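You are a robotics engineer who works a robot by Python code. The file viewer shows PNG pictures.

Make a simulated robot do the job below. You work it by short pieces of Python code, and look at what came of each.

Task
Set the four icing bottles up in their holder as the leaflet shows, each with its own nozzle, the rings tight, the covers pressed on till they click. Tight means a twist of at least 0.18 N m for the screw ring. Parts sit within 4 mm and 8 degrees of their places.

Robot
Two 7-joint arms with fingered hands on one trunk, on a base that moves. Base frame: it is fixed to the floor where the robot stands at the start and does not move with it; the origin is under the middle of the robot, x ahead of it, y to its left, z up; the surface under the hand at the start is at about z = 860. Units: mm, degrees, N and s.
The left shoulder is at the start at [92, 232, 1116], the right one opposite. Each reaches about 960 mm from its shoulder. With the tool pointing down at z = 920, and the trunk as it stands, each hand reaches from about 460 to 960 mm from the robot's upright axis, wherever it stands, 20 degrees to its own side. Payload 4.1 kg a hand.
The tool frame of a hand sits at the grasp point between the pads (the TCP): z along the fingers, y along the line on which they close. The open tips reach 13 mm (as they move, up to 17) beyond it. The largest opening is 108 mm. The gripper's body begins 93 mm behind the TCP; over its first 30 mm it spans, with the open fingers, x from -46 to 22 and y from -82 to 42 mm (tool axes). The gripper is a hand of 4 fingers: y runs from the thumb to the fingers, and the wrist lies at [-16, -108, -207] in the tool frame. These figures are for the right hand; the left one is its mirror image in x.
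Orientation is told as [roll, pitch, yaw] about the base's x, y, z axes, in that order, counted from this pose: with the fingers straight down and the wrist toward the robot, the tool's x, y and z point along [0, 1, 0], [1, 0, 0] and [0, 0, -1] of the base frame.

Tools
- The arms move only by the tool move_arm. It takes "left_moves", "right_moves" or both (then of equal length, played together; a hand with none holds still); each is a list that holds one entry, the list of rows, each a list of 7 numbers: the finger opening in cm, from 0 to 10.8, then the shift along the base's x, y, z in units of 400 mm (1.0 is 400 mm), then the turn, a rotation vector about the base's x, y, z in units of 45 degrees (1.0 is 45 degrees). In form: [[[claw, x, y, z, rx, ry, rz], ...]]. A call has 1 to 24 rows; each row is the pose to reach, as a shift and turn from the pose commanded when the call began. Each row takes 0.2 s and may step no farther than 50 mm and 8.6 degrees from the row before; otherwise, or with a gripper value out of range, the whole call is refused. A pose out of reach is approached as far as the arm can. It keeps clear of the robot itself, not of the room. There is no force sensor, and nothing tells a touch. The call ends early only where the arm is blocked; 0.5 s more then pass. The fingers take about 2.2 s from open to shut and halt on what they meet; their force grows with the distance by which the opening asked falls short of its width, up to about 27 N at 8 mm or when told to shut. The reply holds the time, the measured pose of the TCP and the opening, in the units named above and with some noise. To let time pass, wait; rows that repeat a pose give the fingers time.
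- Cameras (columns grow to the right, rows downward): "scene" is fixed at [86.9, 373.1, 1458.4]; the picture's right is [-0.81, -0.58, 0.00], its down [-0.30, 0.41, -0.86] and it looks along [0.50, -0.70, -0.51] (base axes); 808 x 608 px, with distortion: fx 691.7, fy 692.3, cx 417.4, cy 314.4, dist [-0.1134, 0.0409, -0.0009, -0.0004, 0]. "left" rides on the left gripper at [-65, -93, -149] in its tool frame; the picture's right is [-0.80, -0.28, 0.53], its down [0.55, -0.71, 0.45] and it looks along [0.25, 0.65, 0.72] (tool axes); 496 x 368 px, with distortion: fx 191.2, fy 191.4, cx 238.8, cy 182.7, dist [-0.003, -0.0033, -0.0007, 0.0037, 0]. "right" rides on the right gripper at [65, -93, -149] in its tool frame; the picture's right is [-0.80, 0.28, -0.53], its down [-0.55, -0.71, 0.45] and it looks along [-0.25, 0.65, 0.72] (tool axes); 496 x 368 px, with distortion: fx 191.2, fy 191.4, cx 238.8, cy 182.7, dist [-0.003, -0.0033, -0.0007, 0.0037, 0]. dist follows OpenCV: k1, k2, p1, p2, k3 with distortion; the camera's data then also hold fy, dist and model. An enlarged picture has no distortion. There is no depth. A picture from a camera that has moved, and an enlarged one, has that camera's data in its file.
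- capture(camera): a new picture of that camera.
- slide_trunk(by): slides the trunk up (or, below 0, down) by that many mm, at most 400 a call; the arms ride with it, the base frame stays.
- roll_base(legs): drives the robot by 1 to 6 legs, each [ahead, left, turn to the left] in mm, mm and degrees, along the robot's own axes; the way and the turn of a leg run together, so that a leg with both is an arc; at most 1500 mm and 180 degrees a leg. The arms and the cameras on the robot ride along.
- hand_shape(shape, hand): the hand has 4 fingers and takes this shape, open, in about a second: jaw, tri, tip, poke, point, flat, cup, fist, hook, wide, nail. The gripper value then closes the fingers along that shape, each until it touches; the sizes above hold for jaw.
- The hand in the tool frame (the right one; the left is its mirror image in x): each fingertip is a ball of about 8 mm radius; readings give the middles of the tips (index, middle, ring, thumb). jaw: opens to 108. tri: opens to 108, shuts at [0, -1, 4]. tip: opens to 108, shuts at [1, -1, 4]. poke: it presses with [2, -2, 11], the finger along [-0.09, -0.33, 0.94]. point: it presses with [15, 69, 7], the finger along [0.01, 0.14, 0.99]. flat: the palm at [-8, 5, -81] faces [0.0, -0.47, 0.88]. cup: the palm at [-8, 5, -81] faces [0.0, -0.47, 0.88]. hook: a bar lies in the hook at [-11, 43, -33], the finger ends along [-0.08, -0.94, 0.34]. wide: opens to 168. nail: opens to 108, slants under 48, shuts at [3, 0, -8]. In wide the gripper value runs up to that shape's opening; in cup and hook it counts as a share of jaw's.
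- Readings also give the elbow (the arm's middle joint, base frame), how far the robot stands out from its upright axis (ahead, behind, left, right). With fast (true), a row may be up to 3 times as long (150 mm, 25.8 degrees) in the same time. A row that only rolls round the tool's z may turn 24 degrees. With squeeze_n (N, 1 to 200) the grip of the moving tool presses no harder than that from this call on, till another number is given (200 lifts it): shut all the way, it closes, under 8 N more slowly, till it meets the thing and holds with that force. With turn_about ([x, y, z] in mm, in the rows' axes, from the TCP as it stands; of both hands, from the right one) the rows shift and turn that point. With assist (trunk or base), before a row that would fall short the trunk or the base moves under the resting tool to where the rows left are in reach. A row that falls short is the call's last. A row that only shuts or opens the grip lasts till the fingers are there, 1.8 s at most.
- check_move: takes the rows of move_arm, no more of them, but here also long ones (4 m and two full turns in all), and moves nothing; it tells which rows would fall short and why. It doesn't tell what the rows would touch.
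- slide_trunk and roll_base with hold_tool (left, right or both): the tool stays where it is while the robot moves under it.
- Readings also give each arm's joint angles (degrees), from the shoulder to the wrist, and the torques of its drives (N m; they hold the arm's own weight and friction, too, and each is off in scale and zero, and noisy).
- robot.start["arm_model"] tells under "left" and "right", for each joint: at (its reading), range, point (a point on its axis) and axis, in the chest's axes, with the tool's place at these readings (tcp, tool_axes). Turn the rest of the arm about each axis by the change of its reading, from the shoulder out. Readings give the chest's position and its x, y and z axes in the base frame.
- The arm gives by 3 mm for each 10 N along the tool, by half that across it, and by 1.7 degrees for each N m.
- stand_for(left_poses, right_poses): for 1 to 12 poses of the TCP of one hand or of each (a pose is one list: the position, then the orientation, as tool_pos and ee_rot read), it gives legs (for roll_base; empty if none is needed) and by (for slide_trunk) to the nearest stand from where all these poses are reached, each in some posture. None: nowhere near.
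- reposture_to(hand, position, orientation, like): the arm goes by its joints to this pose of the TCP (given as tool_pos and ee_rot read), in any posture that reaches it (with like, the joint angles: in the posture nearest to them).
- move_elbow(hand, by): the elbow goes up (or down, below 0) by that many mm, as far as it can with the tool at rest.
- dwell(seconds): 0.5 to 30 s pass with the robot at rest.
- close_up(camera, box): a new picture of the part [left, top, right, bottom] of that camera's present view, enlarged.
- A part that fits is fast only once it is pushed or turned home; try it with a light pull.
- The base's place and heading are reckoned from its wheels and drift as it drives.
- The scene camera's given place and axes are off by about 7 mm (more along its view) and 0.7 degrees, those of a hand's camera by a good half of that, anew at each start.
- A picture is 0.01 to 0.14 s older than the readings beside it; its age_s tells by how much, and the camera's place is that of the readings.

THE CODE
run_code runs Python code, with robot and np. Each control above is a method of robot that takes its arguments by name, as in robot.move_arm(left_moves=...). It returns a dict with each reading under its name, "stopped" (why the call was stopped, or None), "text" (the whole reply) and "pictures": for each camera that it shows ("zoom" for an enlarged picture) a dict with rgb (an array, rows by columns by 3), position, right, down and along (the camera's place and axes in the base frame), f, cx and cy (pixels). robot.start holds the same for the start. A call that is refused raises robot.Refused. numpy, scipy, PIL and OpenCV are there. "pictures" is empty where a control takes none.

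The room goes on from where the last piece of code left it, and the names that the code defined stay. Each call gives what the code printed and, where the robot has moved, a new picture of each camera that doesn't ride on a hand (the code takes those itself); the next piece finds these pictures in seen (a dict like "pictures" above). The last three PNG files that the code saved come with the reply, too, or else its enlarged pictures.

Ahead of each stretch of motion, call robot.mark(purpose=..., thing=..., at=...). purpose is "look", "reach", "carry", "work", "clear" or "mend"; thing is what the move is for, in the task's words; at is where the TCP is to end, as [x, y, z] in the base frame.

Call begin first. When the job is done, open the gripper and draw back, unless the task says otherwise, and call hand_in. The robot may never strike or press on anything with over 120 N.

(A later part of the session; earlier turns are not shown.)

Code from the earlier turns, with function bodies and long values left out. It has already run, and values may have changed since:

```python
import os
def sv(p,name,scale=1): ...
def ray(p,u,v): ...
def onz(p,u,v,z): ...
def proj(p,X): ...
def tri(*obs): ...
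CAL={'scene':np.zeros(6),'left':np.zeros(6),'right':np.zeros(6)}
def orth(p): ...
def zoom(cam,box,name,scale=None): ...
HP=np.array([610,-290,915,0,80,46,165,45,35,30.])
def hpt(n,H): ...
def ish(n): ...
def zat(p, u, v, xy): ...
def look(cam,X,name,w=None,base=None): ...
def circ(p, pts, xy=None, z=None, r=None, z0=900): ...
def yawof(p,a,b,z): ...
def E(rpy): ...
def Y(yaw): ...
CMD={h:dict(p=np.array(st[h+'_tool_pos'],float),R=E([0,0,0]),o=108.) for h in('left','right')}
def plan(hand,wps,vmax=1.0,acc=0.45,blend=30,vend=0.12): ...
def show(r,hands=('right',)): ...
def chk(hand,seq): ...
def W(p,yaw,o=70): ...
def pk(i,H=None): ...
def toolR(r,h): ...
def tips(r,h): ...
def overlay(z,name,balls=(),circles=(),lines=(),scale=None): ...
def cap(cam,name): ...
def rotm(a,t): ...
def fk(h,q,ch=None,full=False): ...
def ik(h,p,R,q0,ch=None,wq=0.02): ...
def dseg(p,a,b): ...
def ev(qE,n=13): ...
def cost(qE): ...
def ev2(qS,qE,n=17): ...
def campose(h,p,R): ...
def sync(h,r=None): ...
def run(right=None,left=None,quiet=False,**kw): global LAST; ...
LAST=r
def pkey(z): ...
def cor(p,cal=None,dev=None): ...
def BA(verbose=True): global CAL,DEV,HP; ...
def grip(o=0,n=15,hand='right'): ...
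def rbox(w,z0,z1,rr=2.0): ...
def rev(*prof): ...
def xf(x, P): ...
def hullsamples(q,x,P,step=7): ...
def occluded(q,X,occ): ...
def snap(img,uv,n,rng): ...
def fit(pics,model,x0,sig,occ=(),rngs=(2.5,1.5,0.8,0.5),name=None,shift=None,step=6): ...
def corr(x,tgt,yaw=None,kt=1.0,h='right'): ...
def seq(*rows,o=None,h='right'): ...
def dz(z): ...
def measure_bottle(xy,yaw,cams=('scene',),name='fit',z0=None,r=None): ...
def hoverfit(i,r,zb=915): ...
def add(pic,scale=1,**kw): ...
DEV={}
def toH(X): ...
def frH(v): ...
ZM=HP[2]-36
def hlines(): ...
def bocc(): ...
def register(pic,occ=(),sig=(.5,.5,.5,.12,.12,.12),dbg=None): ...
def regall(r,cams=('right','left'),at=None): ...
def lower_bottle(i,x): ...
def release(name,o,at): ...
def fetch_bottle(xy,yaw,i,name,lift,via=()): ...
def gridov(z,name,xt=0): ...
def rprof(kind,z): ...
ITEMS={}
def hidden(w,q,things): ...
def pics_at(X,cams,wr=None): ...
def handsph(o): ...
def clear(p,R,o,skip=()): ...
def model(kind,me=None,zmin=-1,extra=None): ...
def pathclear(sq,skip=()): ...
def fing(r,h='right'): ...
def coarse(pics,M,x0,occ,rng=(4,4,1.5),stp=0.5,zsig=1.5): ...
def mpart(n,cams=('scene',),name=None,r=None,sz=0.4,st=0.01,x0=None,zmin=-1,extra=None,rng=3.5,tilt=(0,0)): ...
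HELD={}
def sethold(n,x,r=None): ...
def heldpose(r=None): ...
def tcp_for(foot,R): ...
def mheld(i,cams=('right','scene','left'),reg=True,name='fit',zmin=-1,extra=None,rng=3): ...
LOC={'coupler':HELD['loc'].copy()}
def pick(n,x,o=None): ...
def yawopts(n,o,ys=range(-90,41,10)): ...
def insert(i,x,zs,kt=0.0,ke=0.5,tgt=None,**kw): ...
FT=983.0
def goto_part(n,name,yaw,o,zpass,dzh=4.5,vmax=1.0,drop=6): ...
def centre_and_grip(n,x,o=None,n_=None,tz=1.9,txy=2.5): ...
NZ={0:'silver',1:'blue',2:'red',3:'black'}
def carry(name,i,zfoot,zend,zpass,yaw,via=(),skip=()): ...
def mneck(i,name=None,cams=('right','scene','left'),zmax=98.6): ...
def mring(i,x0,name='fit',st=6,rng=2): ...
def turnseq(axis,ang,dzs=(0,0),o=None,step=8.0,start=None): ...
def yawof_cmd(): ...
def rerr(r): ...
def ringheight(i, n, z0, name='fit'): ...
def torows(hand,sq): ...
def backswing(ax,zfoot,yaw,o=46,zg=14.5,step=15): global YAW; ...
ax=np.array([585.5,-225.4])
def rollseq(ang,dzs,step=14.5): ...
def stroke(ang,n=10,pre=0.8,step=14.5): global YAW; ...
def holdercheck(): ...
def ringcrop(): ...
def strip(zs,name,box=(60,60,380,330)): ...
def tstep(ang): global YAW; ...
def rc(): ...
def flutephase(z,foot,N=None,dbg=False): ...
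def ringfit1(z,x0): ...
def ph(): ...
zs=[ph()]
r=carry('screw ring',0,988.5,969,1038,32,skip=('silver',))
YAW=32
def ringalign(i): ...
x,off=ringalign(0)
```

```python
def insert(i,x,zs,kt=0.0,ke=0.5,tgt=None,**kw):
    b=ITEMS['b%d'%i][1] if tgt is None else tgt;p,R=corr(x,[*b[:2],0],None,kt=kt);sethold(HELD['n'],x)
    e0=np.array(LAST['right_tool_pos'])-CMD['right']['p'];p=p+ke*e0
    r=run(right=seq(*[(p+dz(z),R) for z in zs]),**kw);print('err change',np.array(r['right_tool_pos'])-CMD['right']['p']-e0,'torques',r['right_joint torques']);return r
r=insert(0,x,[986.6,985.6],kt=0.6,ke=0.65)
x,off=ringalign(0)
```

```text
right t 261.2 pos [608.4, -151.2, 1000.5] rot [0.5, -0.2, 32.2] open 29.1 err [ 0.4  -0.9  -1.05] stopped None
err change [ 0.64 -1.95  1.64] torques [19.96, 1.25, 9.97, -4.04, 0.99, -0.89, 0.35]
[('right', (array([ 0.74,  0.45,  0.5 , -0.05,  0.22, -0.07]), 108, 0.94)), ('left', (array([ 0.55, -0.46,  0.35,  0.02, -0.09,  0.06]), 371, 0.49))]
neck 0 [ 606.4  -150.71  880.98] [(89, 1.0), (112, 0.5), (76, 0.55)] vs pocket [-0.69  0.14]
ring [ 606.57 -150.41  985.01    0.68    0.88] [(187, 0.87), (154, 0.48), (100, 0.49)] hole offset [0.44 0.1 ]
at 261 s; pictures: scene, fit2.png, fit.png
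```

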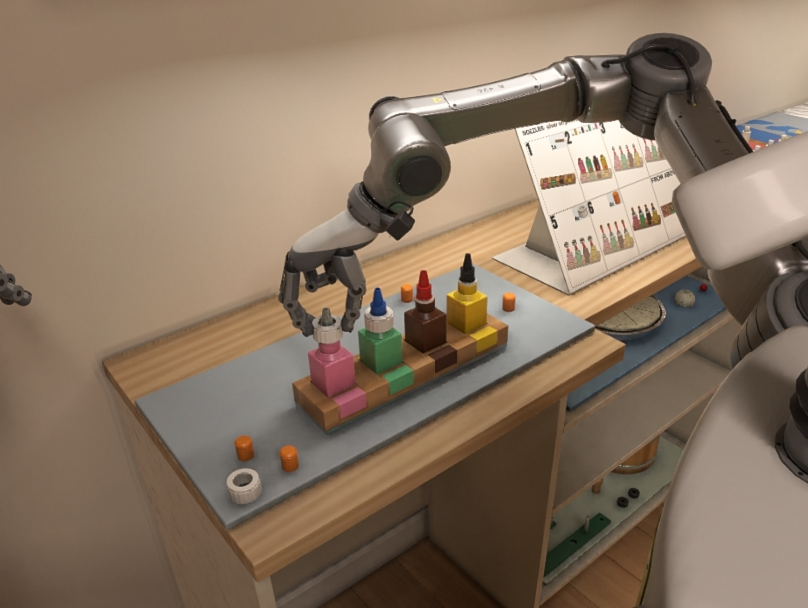

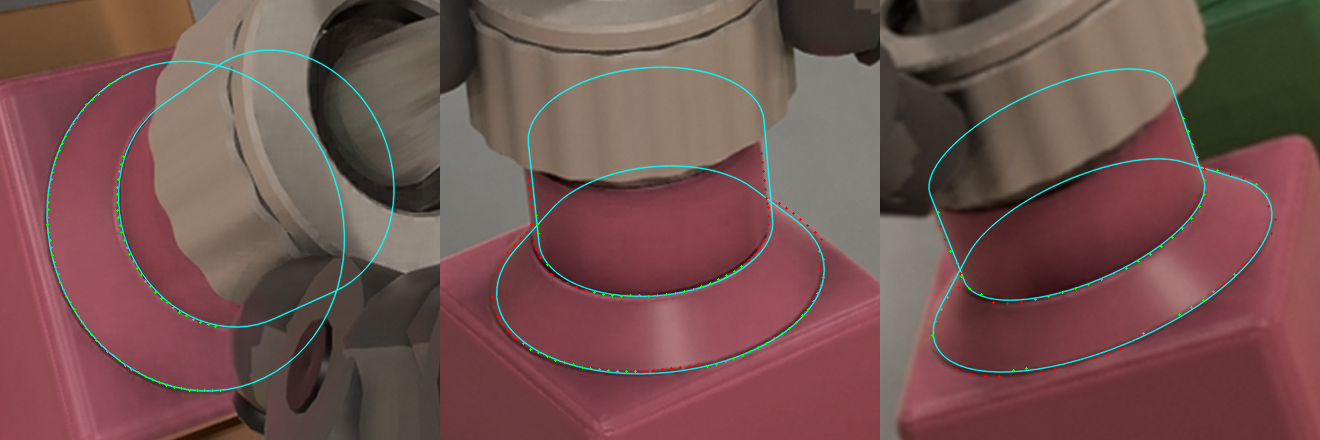

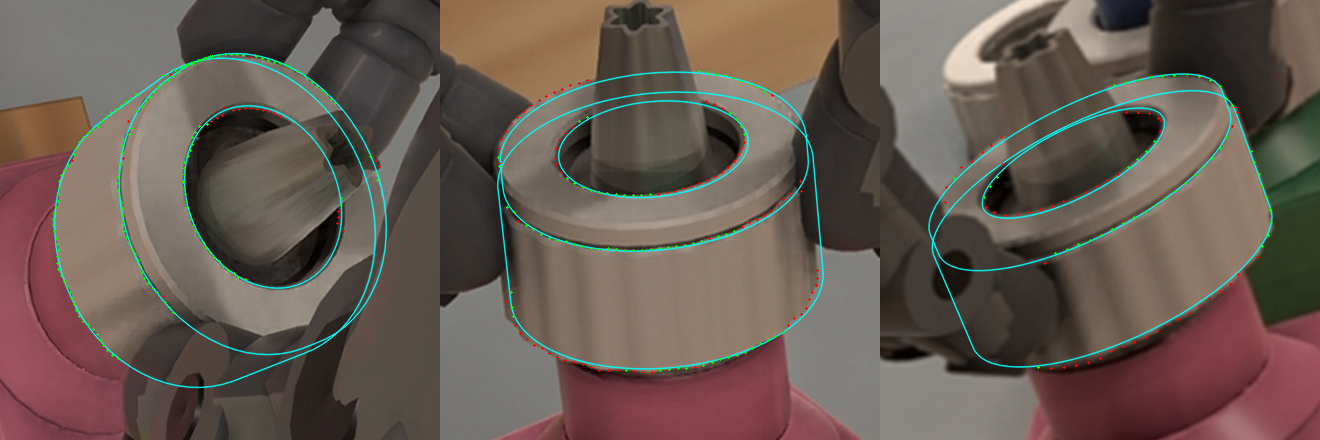

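```python
r=insert(0,x,[984.5,983.5,982.3,981,979.8,979],kt=0.4,ke=0.3,tgt=[606.4,-150.3])
x,off=ringalign(0)
```

```text
right t 262.9 pos [607.8, -151.0, 994.4] rot [0.1, -0.2, 32.2] open 29.2 err [-0.05 -0.62 -0.83] stopped None
err change [-0.45  0.28  0.22] torques [21.09, 2.04, 10.11, -4.1, 0.92, -0.68, 0.25]
[('right', (array([ 0.11,  0.62,  0.25, -0.12,  0.07, -0.06]), 106, 0.9)), ('left', (array([ 0.5 , -0.39,  0.33,  0.01, -0.09,  0.05]), 371, 0.49))]
neck 0 [ 606.47 -150.85  880.96] [(91, 0.97), (115, 0.62), (74, 0.38)] vs pocket [-0.62  0.  ]
ring [ 606.3  -151.14  978.68    0.47    0.88] [(150, 0.95), (129, 0.6), (81, 0.58)] hole offset [ 0.09 -0.43]
at 263 s; pictures: scene, fit2.png, fit.png
```

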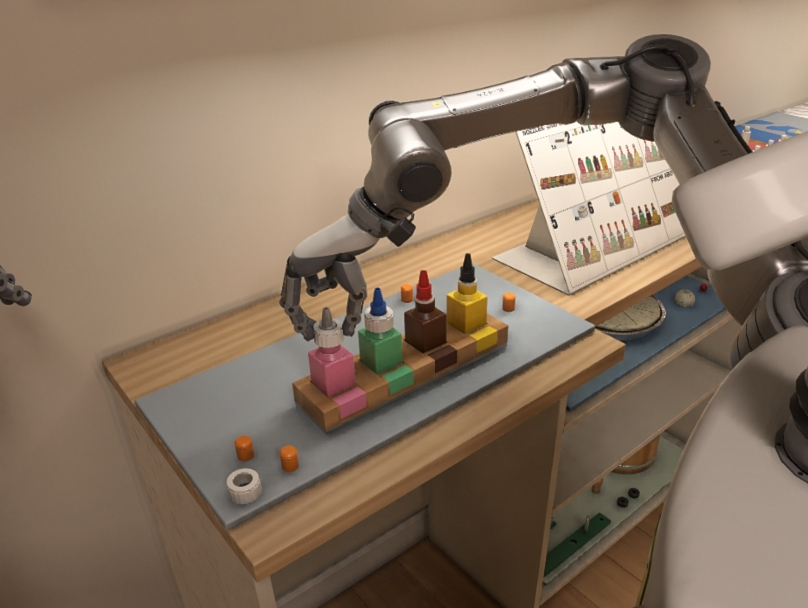

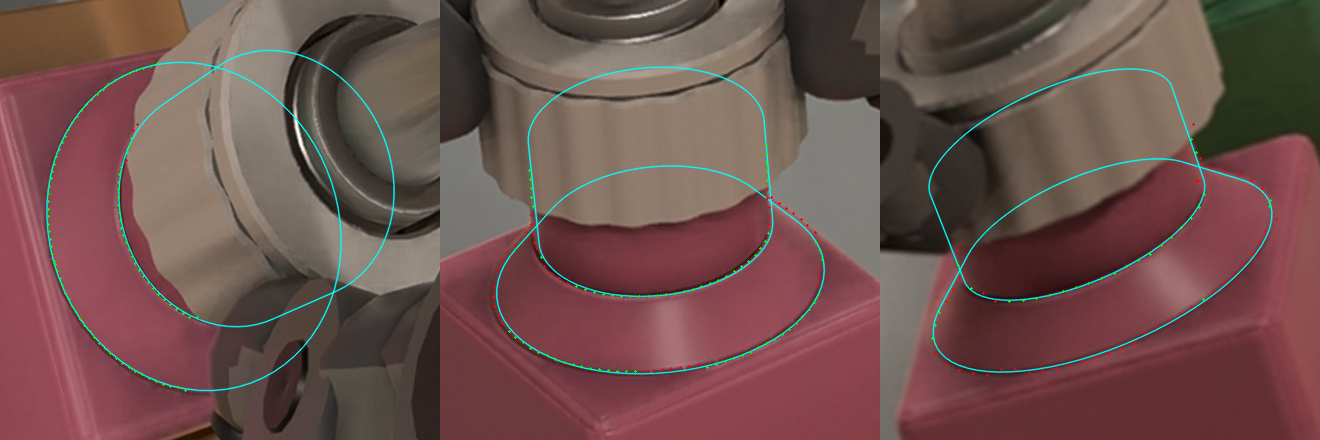

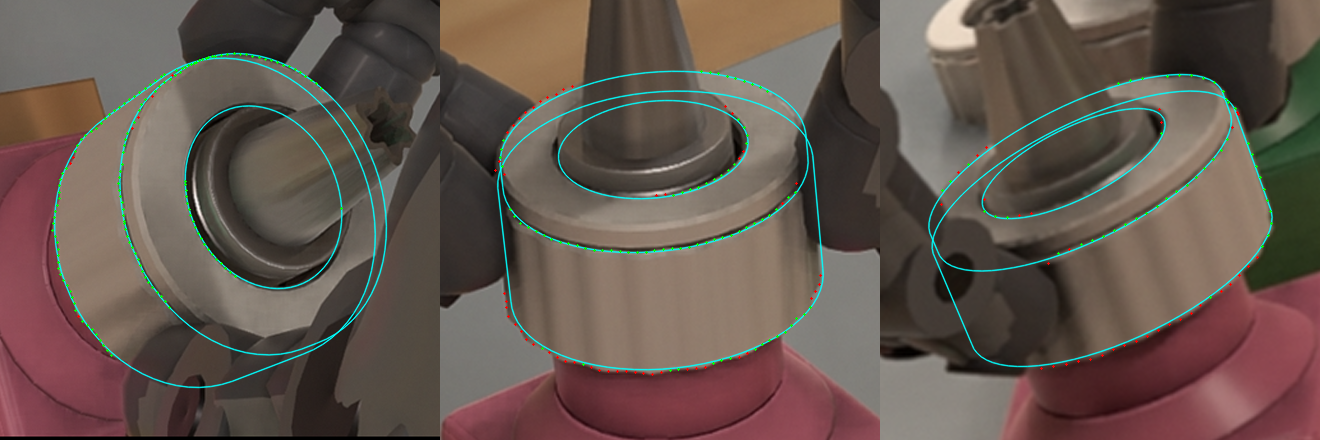

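```python
def rollseq(ang,dzs,step=14.5,axis=None):
    c=CMD['right'];n=max(3,int(np.ceil((abs(ang)-20)/step))+3);w=np.full(n,float(step));w[0]=3;w[1]=9;w[-1]=8;f=np.cumsum(w)/w.sum()
    a=c['p'] if axis is None else np.array([*axis[:2],c['p'][2]])
    return [(a+Y(ang*s).apply(c['p']-a)+dz(dzs[0]+(dzs[1]-dzs[0])*s),Y(ang*s)*c['R'],c['o']) for s in f]
def first_stroke(i,ang,pre=2.0):
    global YAW
    a=ITEMS['b%d'%i][1][:2];robot.mark(purpose='work',thing='screw ring',at=[float(a[0]),float(a[1]),984.])
    sq=rollseq(ang,(-pre,-pre+ang/360*3.0+0.6),axis=a);t=chk('right',sq);assert t.startswith('every'),t
    try: r=run(right=sq)
    except robot.Refused as e:
        print('refused',e);sq=turnseq(a,ang,(-pre,-pre+ang/360*3.0+0.6),step=8.4);r=run(right=sq)
    YAW+=ang;print('yaw',YAW,r['right_joint angles'],r['right_joint torques'],'rot err',rerr(r));return r
YAW=32.2;ax=np.array([606.6,-150.8])
r=first_stroke(0,-320)
r=backswing(ax,975.9,32)
print(regall(r,('left',)));x,xn=ringheight(0,'ring2',976)
```

```text
right t 268.2 pos [607.7, -151.1, 990.7] rot [0.0, -0.4, 72.0] open 29.3 err [ 0.48 -1.49 -0.47] stopped None
yaw -287.8 [117.2, 66.7, -127.1, 98.0, -21.8, 36.7, 117.0] [20.01, -0.16, 9.02, -4.92, 1.27, -0.3, 0.3] rot err [-0.07  0.2  -0.  ]
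right t 274.8 pos [607.6, -152.6, 990.5] rot [-0.4, -0.1, 32.1] open 46.0 err [ 1.  -1.8  0.1] stopped None
[107.0, 71.0, -99.5, 104.6, -83.7, 43.6, -155.1]
[('left', (array([ 0.54, -0.44,  0.34,  0.03, -0.11,  0.06]), 371, 0.47))]
neck 0 [ 607.05 -150.29  881.46] [(103, 0.87), (69, 0.58)] vs pocket [-0.04  0.57]
ring [ 607.07 -150.25  975.54    0.25    0.23] [(231, 0.8), (131, 0.73)] height over bottle foot 94.08
at 275 s; pictures: scene, fit.png
```

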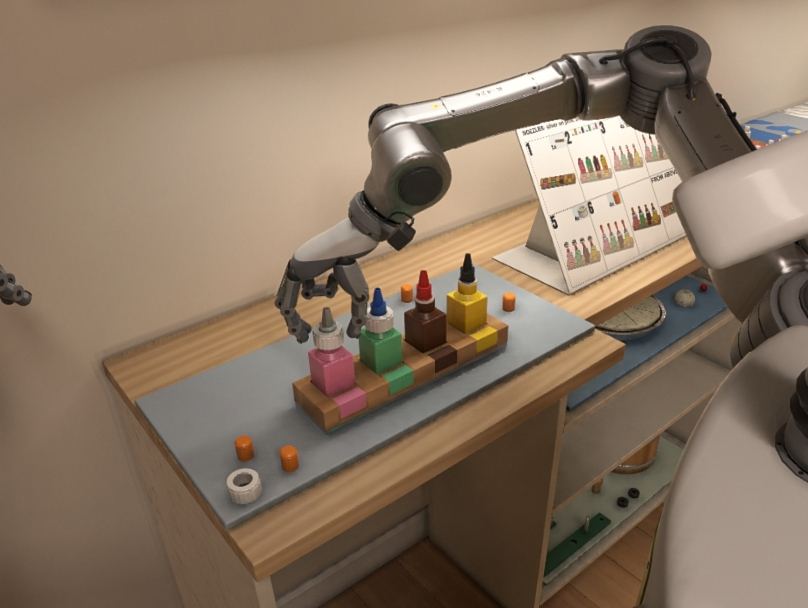

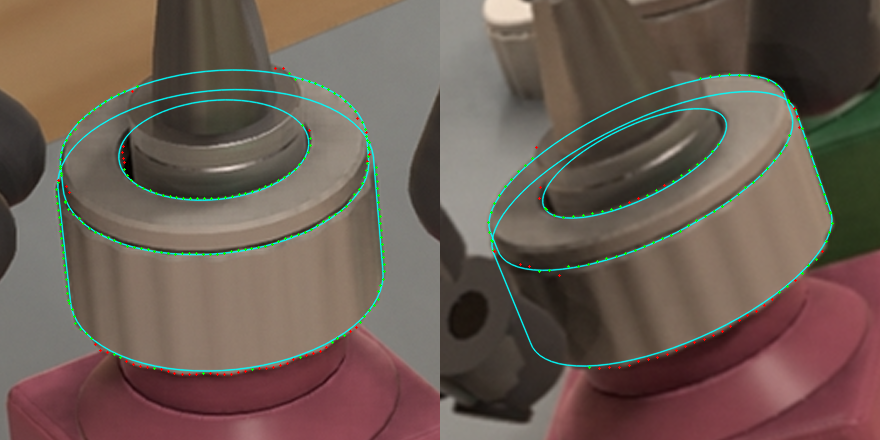

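```python
for k in range(2):
    zf=x[2];r=stroke(-320,n=11)
    r=backswing(ax,zf-2.67,32)
    regall(r,('left',));x,xn=ringheight(0,'ring2',zf-2.67)
holdercheck()
```

```text
right t 277.1 pos [607.5, -151.2, 990.8] rot [0.1, -0.2, 32.1] open 32.2 err [ 0.9 -0.4  0.4] stopped None
[[9.0, 21.3, 4.2], [-10.0, 22.2, 4.0], [-26.9, -6.2, -71.0], [-1.8, -25.3, 2.9]]
right t 282.4 pos [607.8, -150.3, 988.2] rot [0.2, 0.2, 71.7] open 30.8 err [1.2  0.5  1.27] stopped None
yaw -288 [117.4, 66.3, -127.6, 98.0, -21.9, 36.8, 117.4] [19.42, -0.51, 8.02, -3.98, 1.05, 0.25, 0.33] rot err [-0.13  0.25 -0.3 ] [[9.0, 21.3, 4.2], [-9.7, 21.6, 3.6], [-27.3, -4.6, -71.2], [-1.8, -25.3, 2.9]]
right t 289.0 pos [606.8, -150.2, 988.5] rot [-0.4, -0.1, 32.3] open 46.5 err [0.2  0.6  1.13] stopped None
[107.1, 70.8, -100.1, 104.8, -83.9, 43.1, -155.0]
neck 0 [ 607.84 -150.61  881.11] [(94, 0.91), (62, 0.4)] vs pocket [0.75 0.24]
ring [ 607.72 -150.5   972.54    0.09   -0.13] [(208, 0.79), (124, 0.48)] height over bottle foot 91.43
right t 290.5 pos [606.9, -149.8, 988.3] rot [-0.1, 0.1, 32.1] open 30.2 err [0.3  1.   0.93] stopped None
[[10.4, 21.9, 4.0], [-10.2, 21.9, 4.5], [-26.5, -8.6, -65.4], [-2.0, -23.7, 3.1]]
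right t 295.8 pos [605.7, -149.5, 984.4] rot [0.5, 0.1, 71.9] open 30.5 err [-0.9   1.3   0.49] stopped None
yaw -288 [118.1, 65.7, -129.6, 98.5, -19.5, 35.8, 115.1] [20.72, -0.24, 8.02, -3.61, 1.08, -0.09, 0.36] rot err [ 0.06  0.51 -0.1 ] [[8.8, 21.0, 3.9], [-10.1, 21.1, 4.0], [-27.6, -3.6, -70.7], [-2.7, -25.0, 2.9]]
right t 302.3 pos [606.5, -150.1, 984.1] rot [-0.3, 0.2, 31.9] open 46.3 err [-0.1   0.7  -0.27] stopped None
[107.7, 70.4, -101.5, 104.9, -84.1, 42.3, -154.2]
neck 0 [ 607.28 -150.53  881.52] [(83, 0.86), (52, 0.46)] vs pocket [0.19 0.33]
ring [ 607.22 -150.44  970.05    0.19    0.27] [(225, 0.81), (127, 0.68)] height over bottle foot 88.52
holder shift at both ends [array([ 0.24, -0.06]), array([ 0.28, -0.14])] (380, 0.94)
at 302 s; pictures: scene, fit.png
```

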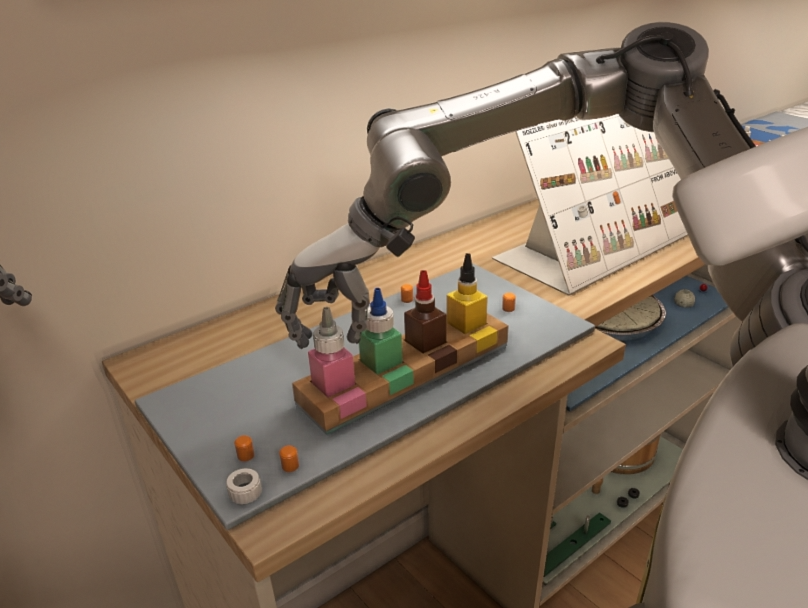

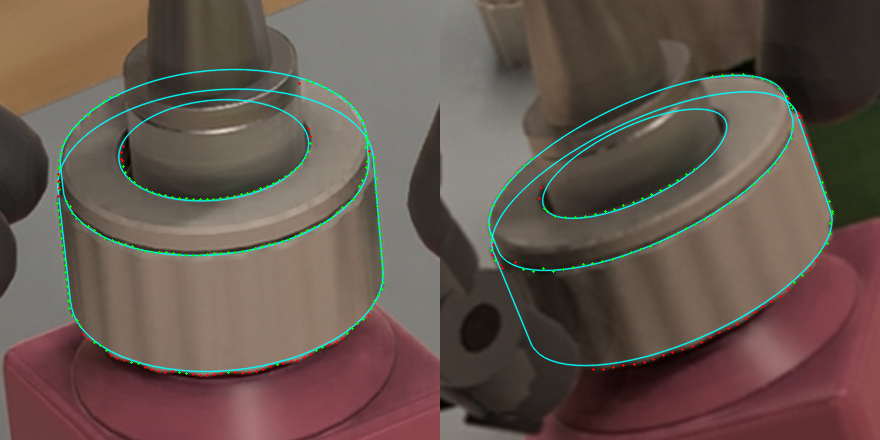

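```python
def ph(n):
    z=rc();M=model('ring',n);q=cor(z);x0=[*ax,969.3,0,0,0]
    M=[(P,(lambda X,w,q,x,k=k:k(X,w,q,x))) for P,k in M];occ=fing(LAST)
    x=coarse([z],M,x0,occ,(3,3,0));x,info=fit([z],M,x,[1.5,1.5,.01,.01,.01,.01],occ=occ,rngs=(1,.6,.5),step=5)
    p=flutephase(z,x[:3],20);return p[3],x[:2],p[0]
def tighten(n,first,stepa=12,maxn=9):
    r=grip(0,40);p0,xy,q_=ph(n);print('start tq',r['right_joint torques'][6],'phase',p0,xy,q_)
    base=r['right_joint torques'][6];lag=0
    for k in range(maxn):
        a=first if k==0 else stepa
        r=tstep(-a);p1,xy,q_=ph(n);slip=(p1-(p0-a)+3)%18-3;p0=p1;lag+=max(slip,0)
        print('   ring at',xy,'slip %.1f'%slip,'q',q_,'J7',r['right_joint torques'][6],'twist',rerr(r)[2].round(2))
        if k>0 and slip>5.5 and lag>9: break
    holdercheck();return r
r=tighten('ring2',66)
```

```text
right t 303.8 pos [606.5, -151.1, 984.0] rot [-0.1, 0.1, 31.9] open 26.2 err [-0.1  -0.3  -0.37] stopped None
start tq 0.25 phase 14.7 [ 606.41 -149.43] 0.009
yaw -34 err [ 0.    0.1  -0.22] rot [-0.17 -0.25 -0.  ] tq [22.27, 1.25, 9.0, -5.36, 0.47, 0.1, 0.25] tips [  8.8  20.5 -10.   20.1  -1.6 -23.7] 25.1
   ring at [ 606.42 -151.84] slip -0.2 q 0.011 J7 0.25 twist -0.0
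yaw -46 err [-0.1   1.1  -0.12] rot [-0.07 -0.21  0.1 ] tq [22.8, 1.9, 8.63, -5.34, 0.43, 0.12, 0.28] tips [  8.8  20.5 -10.   20.1  -1.6 -23.7] 25.1
   ring at [ 606.68 -148.37] slip 0.1 q 0.008 J7 0.28 twist 0.1
yaw -58 err [-0.4  -0.3  -0.02] rot [-0.17 -0.11  0.  ] tq [23.22, 2.11, 8.41, -5.06, 0.56, 0.28, 0.3] tips [  8.8  20.5 -10.   20.1  -1.6 -23.7] 24.9
   ring at [ 606.52 -149.86] slip 0.0 q 0.012 J7 0.3 twist 0.0
yaw -70 err [-0.1   0.2   0.08] rot [-0.16  0.15 -0.  ] tq [23.65, 2.45, 8.36, -5.53, 0.67, 0.21, 0.26] tips [  8.8  20.5 -10.   20.1  -1.6 -23.7] 24.9
   ring at [ 607.03 -151.25] slip 0.4 q 0.014 J7 0.26 twist -0.0
yaw -82 err [-0.7   0.1   0.08] rot [ 0.01 -0.1   0.  ] tq [23.97, 3.32, 8.46, -5.2, 0.82, 0.2, 0.27] tips [ 10.1  21.9  -9.9  19.7  -1.6 -23.7] 24.6
   ring at [ 607.92 -150.18] slip 0.3 q 0.012 J7 0.27 twist 0.0
yaw -94 err [ 0.1  -0.3  -0.02] rot [-0.11 -0.09  0.1 ] tq [23.46, 3.56, 7.19, -5.75, 0.53, 0.08, 0.27] tips [ 10.1  21.9  -9.9  19.7  -1.6 -23.7] 24.6
   ring at [ 608.07 -151.02] slip 0.1 q 0.012 J7 0.27 twist 0.1
yaw -106 err [-0.1   0.1   0.08] rot [-0.3  0.4  0.2] tq [24.66, 4.67, 7.7, -6.84, 0.81, 0.16, 0.35] tips [ 10.1  21.9  -9.9  19.7  -1.6 -23.7] 24.6
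   ring at [ 606.61 -150.25] slip 0.8 q 0.016 J7 0.35 twist 0.2
yaw -118 err [-0.1   0.2   0.28] rot [-0.18  0.09  0.3 ] tq [26.04, 4.34, 7.77, -6.25, 0.91, 0.36, 0.54] tips [ 10.1  21.9  -9.9  19.7   0.2 -24.1] 24.5
   ring at [ 607.2  -150.68] slip 1.8 q 0.014 J7 0.54 twist 0.3
yaw -130 err [-1.4   1.3  -0.42] rot [-0.06 -0.08  0.7 ] tq [27.39, 4.67, 7.49, -7.11, 0.98, 0.21, 0.62] tips [ 11.2  20.3  -7.6  21.5   0.2 -24.1] 24.4
   ring at [ 607.33 -150.61] slip 3.1 q 0.012 J7 0.62 twist 0.7
holder shift at both ends [array([0.25, 0.04]), array([ 0.28, -0.06])] (380, 0.93)
at 314 s; pictures: scene, 917_zoom.png, 919_zoom.png, 920_zoom.png
```

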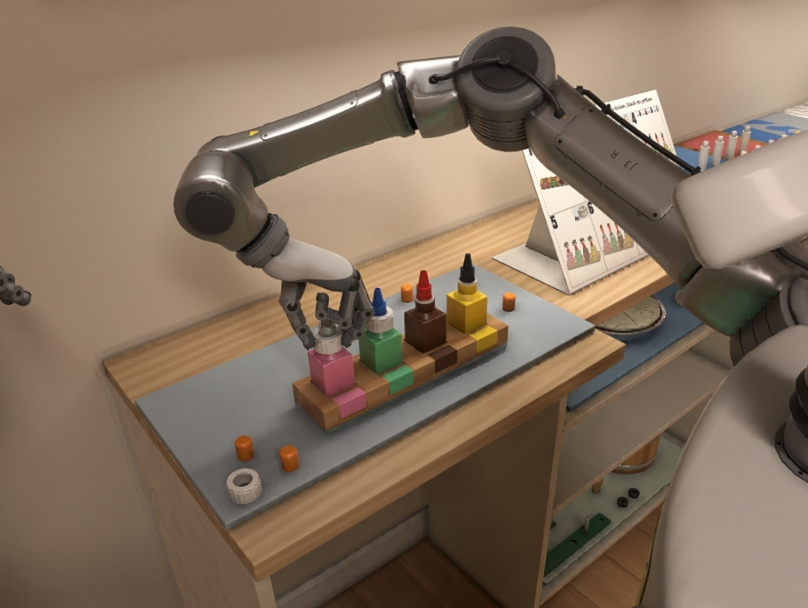

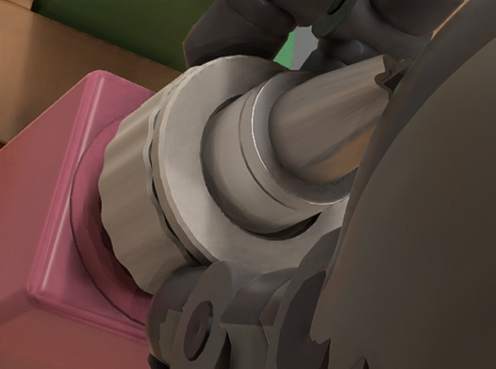

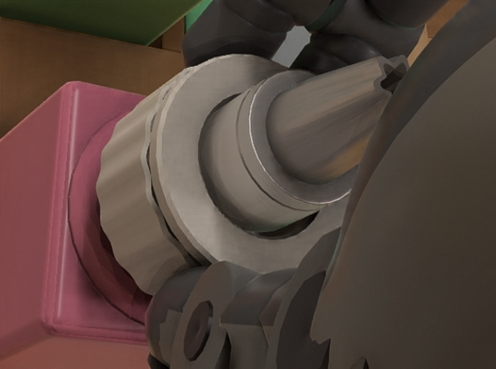

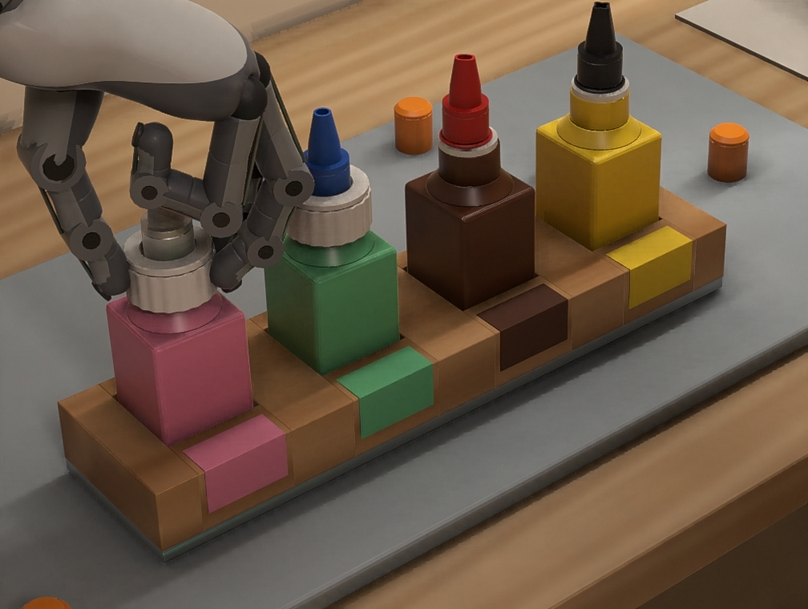

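```python
ITEMS['ring2']=('ring',np.array([607.2,-150.6,969.2]));ITEMS['silver']=('nozzle',np.array([607.2,-150.6,FT]))
ITEMS['ring1']=('ring',np.array([585.2,32.4,ZM]));ITEMS['cv2']=('cover',np.array([572.6,-29.5,ZM]))
release('screw ring',45,[607,-150,1050])
x=goto_part('ring1','screw ring',20,52,1052)
r=pick('ring1',x,o=48)
assert r['right_opening']>25
q,e=ik('right',np.array([*pk(2),1000.]),Y(23),r['right_joint angles']);print(q)
r=carry('screw ring',2,988.5,969,1040,22,skip=('red',));YAW=22
x,off=ringalign(2)
```

```text
clear ((15.8, 'silver'), 4) (28.2, 'cv1')
right t 321.8 pos [585.0, 31.5, 892.7] rot [-0.2, 0.1, 20.0] open 50.6 err [ 0.28 -1.05 -1.31] stopped None
[109.4, 39.4, -100.9, 103.0, -109.8, 51.5, -101.5]
ring1 [584.37  32.83 874.21] [(299, 0.58)] moved [-0.83  0.43 -0.  ]
right t 322.5 pos [584.0, 34.5, 889.4] rot [-0.2, 0.1, 20.0] open 47.9 err [ 0.21  1.16 -0.37] stopped None
left over [-0.11 -1.52  0.11]
right t 323.8 pos [584.2, 34.3, 889.6] rot [-0.2, 0.1, 20.0] open 32.8 err [ 0.41  0.96 -0.17] stopped None
[[9.9, 20.0, 4.0], [-8.9, 22.6, 4.8], [-27.0, -6.2, -60.9], [-2.5, -26.4, 2.8]]
[ 101.93   92.25  -97.56  109.59  -80.54   46.85 -165.1 ]
clear ((9.4, 'cp4'), 14)
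right t 328.3 pos [564.7, -299.0, 1004.3] rot [-0.1, 0.1, 21.9] open 29.9 err [-0.84  0.7   0.41] stopped None
[104.9, 92.4, -99.4, 110.4, -81.2, 47.6, -162.7] 29.9
[('right', (array([ 0.77,  0.42, -0.17, -0.15,  0.11, -0.11]), 208, 0.38)), ('left', (array([ 0.4 , -0.22,  0.18,  0.11, -0.04,  0.02]), 371, 0.53))]
neck 2 [ 562.87 -299.58  881.33] [(92, 0.41), (109, 0.83), (34, 0.74)] vs pocket [-0.91  1.14]
ring [ 564.05 -301.35  986.74    1.24    1.68] [(164, 0.84), (134, 0.36), (66, 0.42)] hole offset [ 1.68 -2.13]
at 328 s; pictures: scene, fit2.png, fit.png
```

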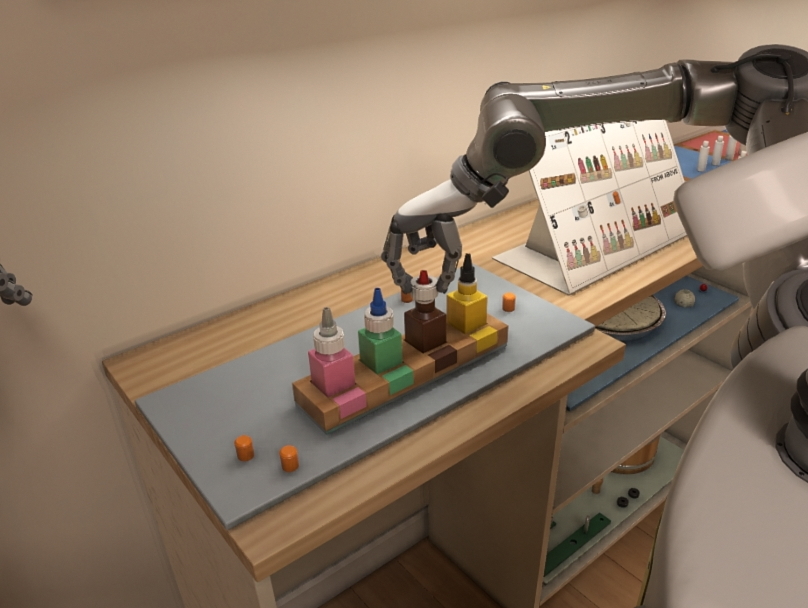

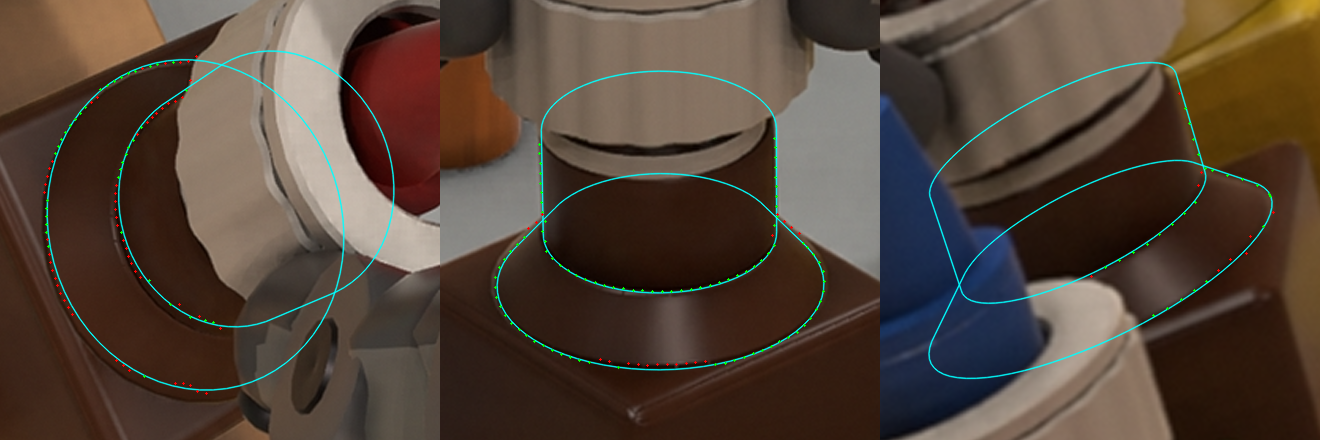

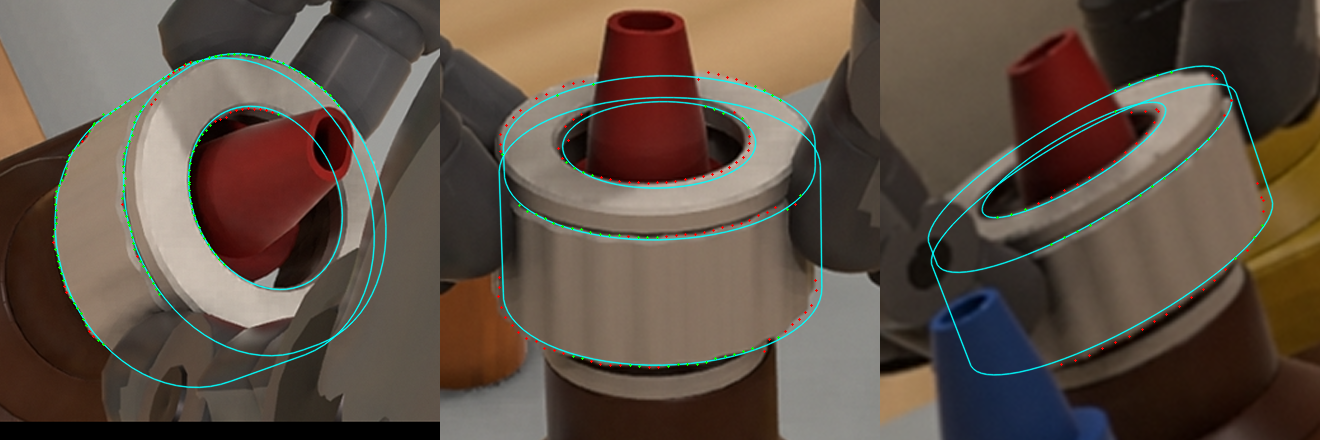

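```python
def regall(r,cams=('right','left'),at=None):
    out=[]
    for c in cams:
        X=frH([-20,70,0]) if c=='left' else (np.array([*(at if at is not None else r['right_tool_pos'])[:2],HP[2]])+[-15,35,0])
        z=look(c,X,'t0',w=150 if c=='left' else 200);os.remove('t0.png');res=register(z,fing(r))
        if c=='right' and (res is None or res[2]<0.7):
            best=(res[2] if res else 0,DEV.get(pkey(z),np.zeros(6)).copy(),res);k=pkey(z);cal0=CAL['right'].copy()
            for dx,dy in((1,0),(-1,0),(0,1),(0,-1)):
                d0=np.array([dx,dy,0,0,0,0.]);CAL['right']=cal0+d0
                try: rs=register(z,fing(r))
                finally: CAL['right']=cal0
                if rs and rs[2]>best[0]: best=(rs[2],DEV[k]+d0,rs)
            DEV[k]=best[1];res=(best[1].round(2),)+best[2][1:] if best[2] else None
        out.append((c,res))
    return out
def mcone(i,name=None):
    n=NZ[i];c=np.array([*ITEMS['b%d'%i][1][:2],FT]);pics=pics_at(c+dz(25),('right','scene','left'));occ=fing(LAST)
    def keep(X,w,q,x): return 22<X[2]<36.5 and not hidden(w,q,[(k,cc,0.3) for m,(k,cc) in ITEMS.items() if k=='nozzle' and m!=n]) and w[2]>ITEMS[HELD['n']][1][2]+(22 if q['cam']!='right' else 19)
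    M=[(rev((7.6,20),(4.1,39)),keep)]
    x=coarse(pics,M,[*c,0,0,0],occ,(2,2,0),stp=0.25)
    x,info=fit(pics,M,[*x,1],[1.5,1.5,.01,.01,.01,.01,.1],occ=occ,name=name,rngs=(1.2,0.9,0.7),step=3);print('cone',x[:2],x[6].round(2),info);return x
def ringalign(i):
    print(regall(LAST));xn=mneck(i);ITEMS['b%d'%i]=('neck',np.array([*xn[:2],881.3]))
    f,t=heldpose();n=HELD['n'];ITEMS[n]=(ITEMS[n][0],f)
    x,info=mpart(n,('right','scene','left'),name='fit',sz=1.2,st=2.5,tilt=t,rng=3);ITEMS[n]=(ITEMS[n][0],x[:3].copy())
    xc=mcone(i,'fit2');tg=0.65*xc[:2]+0.35*xn[:2]
    hole=xf(x,np.array([[0,0,17.]]))[0];print('ring',x[:5],info,'hole offset from nozzle',hole[:2]-xc[:2],'neck',hole[:2]-xn[:2]);return x,tg
x,tg=ringalign(2)
```

```text
[('right', (array([ 0.73,  0.63,  0.82, -0.05,  0.29, -0.13]), 211, 0.86)), ('left', (array([ 0.38, -0.23,  0.18,  0.11, -0.04,  0.03]), 371, 0.49))]
neck 2 [ 562.91 -300.22  881.12] [(106, 0.85), (109, 0.57), (34, 0.62)] vs pocket [-0.86  0.5 ]
cone [ 564.43 -299.66] 1.01 [(36, 1.0), (28, 0.5), (19, 0.89)]
ring [ 564.89 -301.71  986.81    0.77    1.42] [(176, 0.81), (135, 0.53), (70, 0.5)] hole offset from nozzle [ 0.88 -2.27] neck [ 2.4  -1.71]
at 328 s; pictures: fit.png, fit2.png
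```

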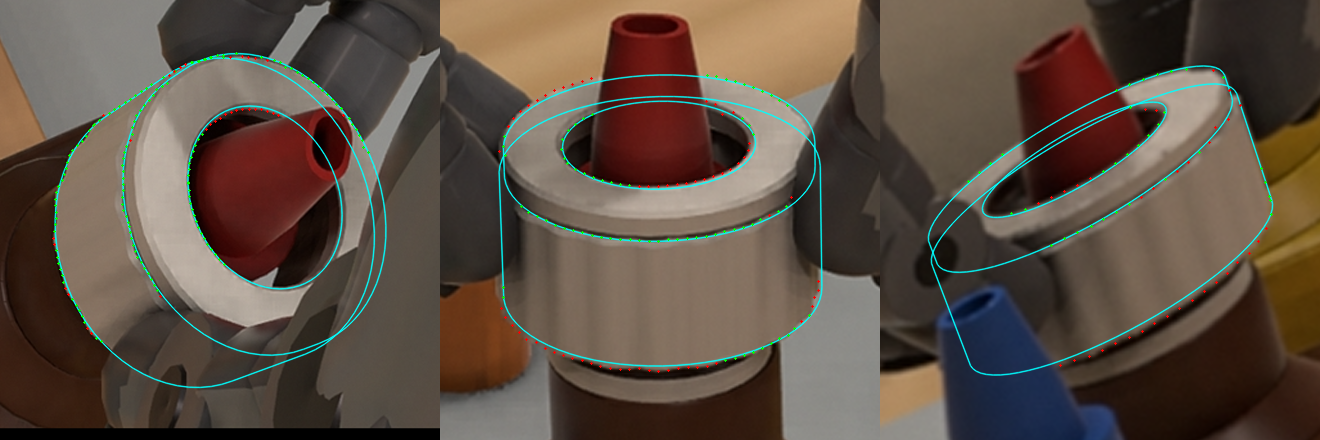

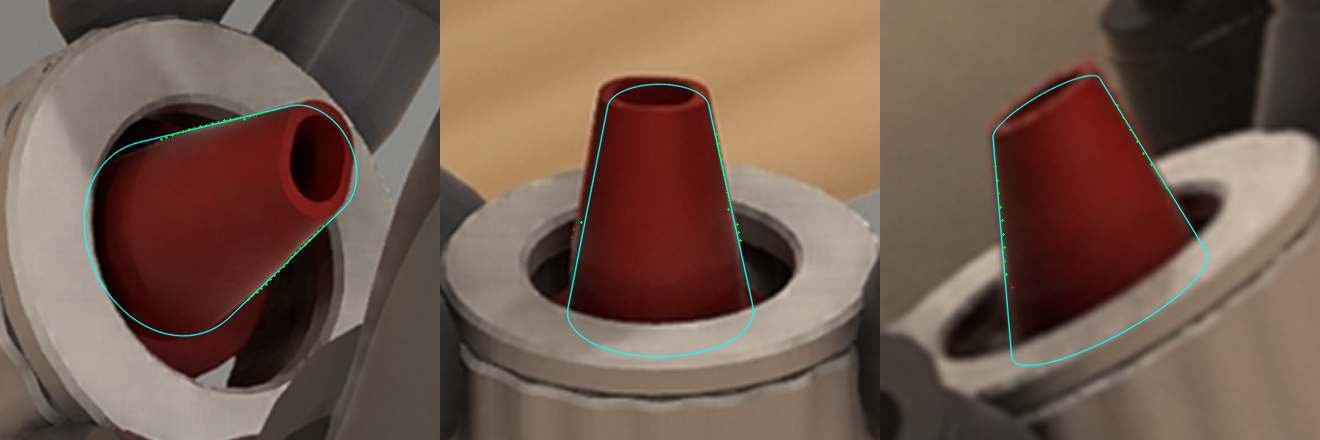

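```python
r=insert(2,x,[986.6,985.7],kt=0.7,ke=0.65,tgt=tg)
x,tg=ringalign(2)
```

```text
right t 329.2 pos [564.0, -297.7, 1002.0] rot [-1.0, -0.7, 21.9] open 29.9 err [ 0.29 -0.46 -1.04] stopped None
err change [ 1.13 -1.16 -1.45] torques [14.74, -1.64, 9.97, -3.69, 1.05, -0.89, 0.28]
[('right', (array([ 0.  ,  0.43,  0.76,  0.03,  0.13, -0.13]), 206, 0.84)), ('left', (array([ 0.38, -0.23,  0.18,  0.1 , -0.04,  0.01]), 371, 0.54))]
neck 2 [ 562.97 -300.39  881.1 ] [(100, 0.8), (107, 0.56), (34, 0.59)] vs pocket [-0.8   0.33]
cone [ 564.5  -299.88] 1.0 [(26, 1.0), (32, 0.5), (20, 0.9)]
ring [ 564.14 -299.87  985.55    0.3     0.55] [(170, 0.82), (133, 0.54), (77, 0.42)] hole offset from nozzle [-0.2  -0.08] neck [1.32 0.44]
at 329 s; pictures: scene, fit.png, fit2.png
```

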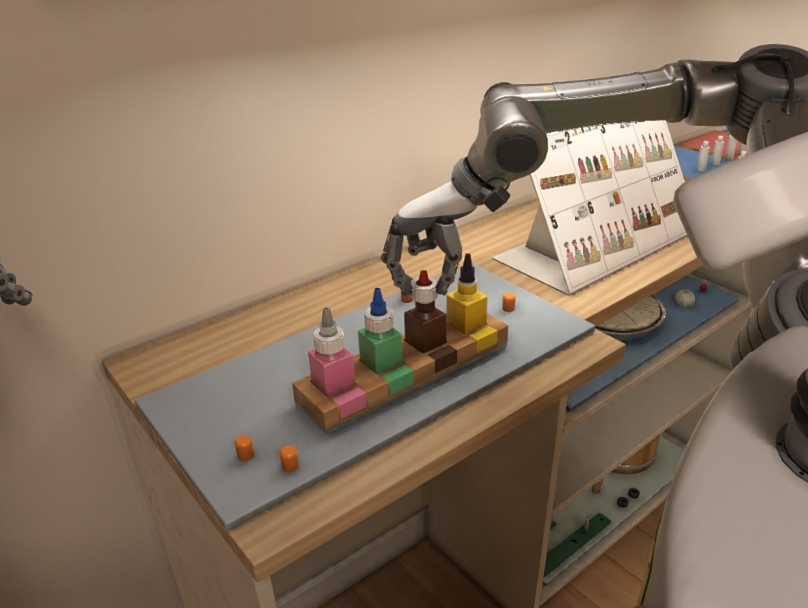

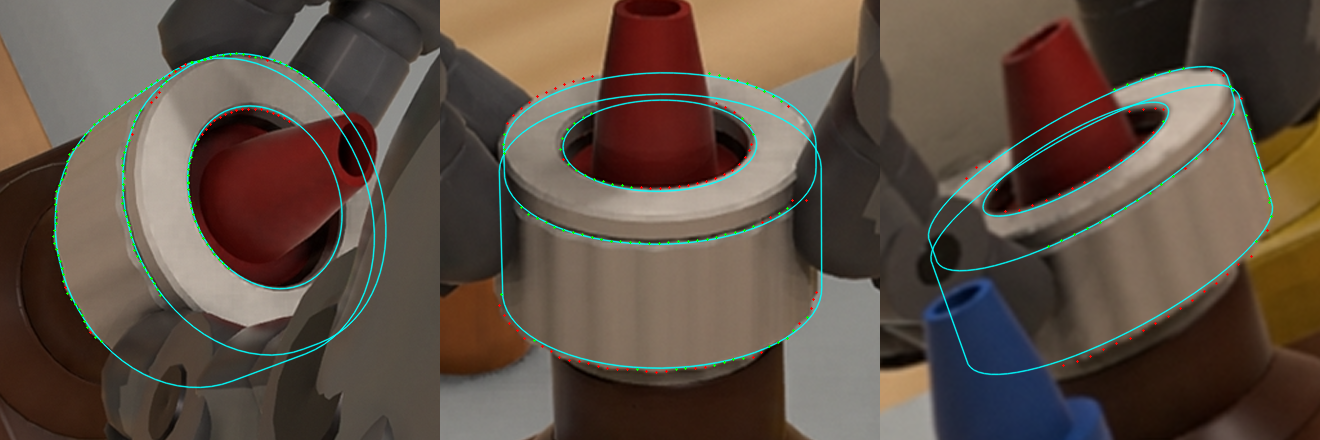

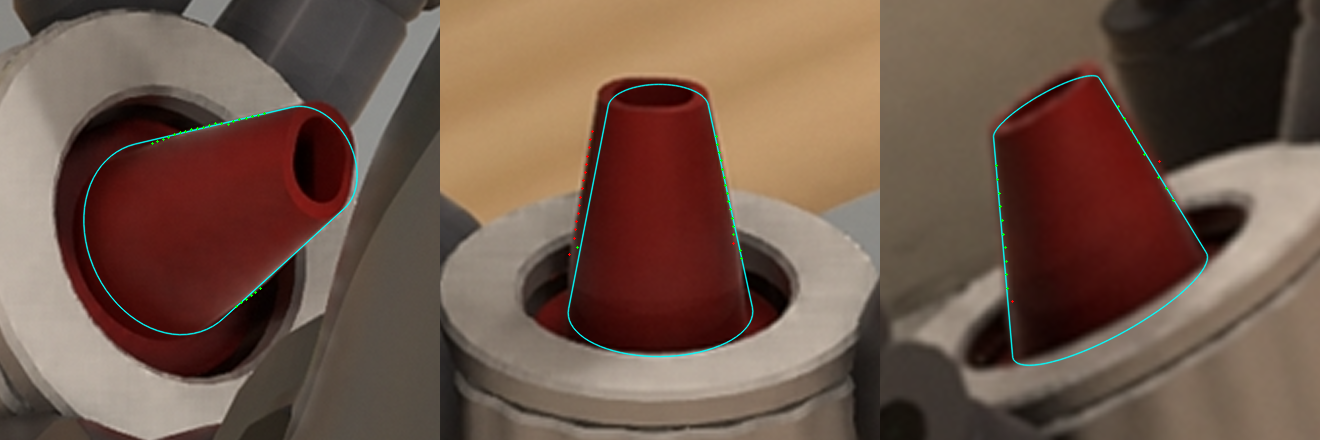

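```python
def ringdown(i,x,noz,neck,ke=0.3,kt=0.4):
    p,R=corr(x,[0,0,0],None,kt=kt);sethold(HELD['n'],x);e0=np.array(LAST['right_tool_pos'])-CMD['right']['p'];p=p+ke*e0
    noz=np.array(noz[:2]);neck=np.array(neck[:2]);rows=[(p+np.r_[noz+(neck-noz)*s,z],R) for z,s in((984.7,0.1),(983.6,0.1),(982.4,0.15),(981.4,0.5),(980.5,0.85),(979.7,0.9),(979,0.9))]
    r=run(right=seq(*rows));print('err change',np.array(r['right_tool_pos'])-CMD['right']['p']-e0);return r
r=ringdown(2,x,[564.5,-299.8],[563.0,-300.3])
x,tg=ringalign(2)
```

```text
right t 331.1 pos [563.3, -297.4, 996.9] rot [-0.9, -0.7, 21.9] open 29.9 err [0.55 0.32 0.73] stopped None
err change [0.27 0.78 1.77]
[('right', (array([ 0.27,  0.71,  0.72, -0.07,  0.21, -0.1 ]), 200, 0.83)), ('left', (array([ 0.43, -0.25,  0.17,  0.1 , -0.05,  0.02]), 371, 0.55))]
neck 2 [ 563.37 -300.16  881.24] [(90, 0.83), (102, 0.61), (33, 0.61)] vs pocket [-0.41  0.57]
cone [ 564.8  -299.74] 1.0 [(21, 0.95), (38, 0.5), (25, 0.76)]
ring [ 563.81 -300.01  979.61    0.23    0.72] [(160, 0.89), (123, 0.56), (72, 0.42)] hole offset from nozzle [-0.77 -0.34] neck [0.66 0.07]
at 331 s; pictures: scene, fit.png, fit2.png
```

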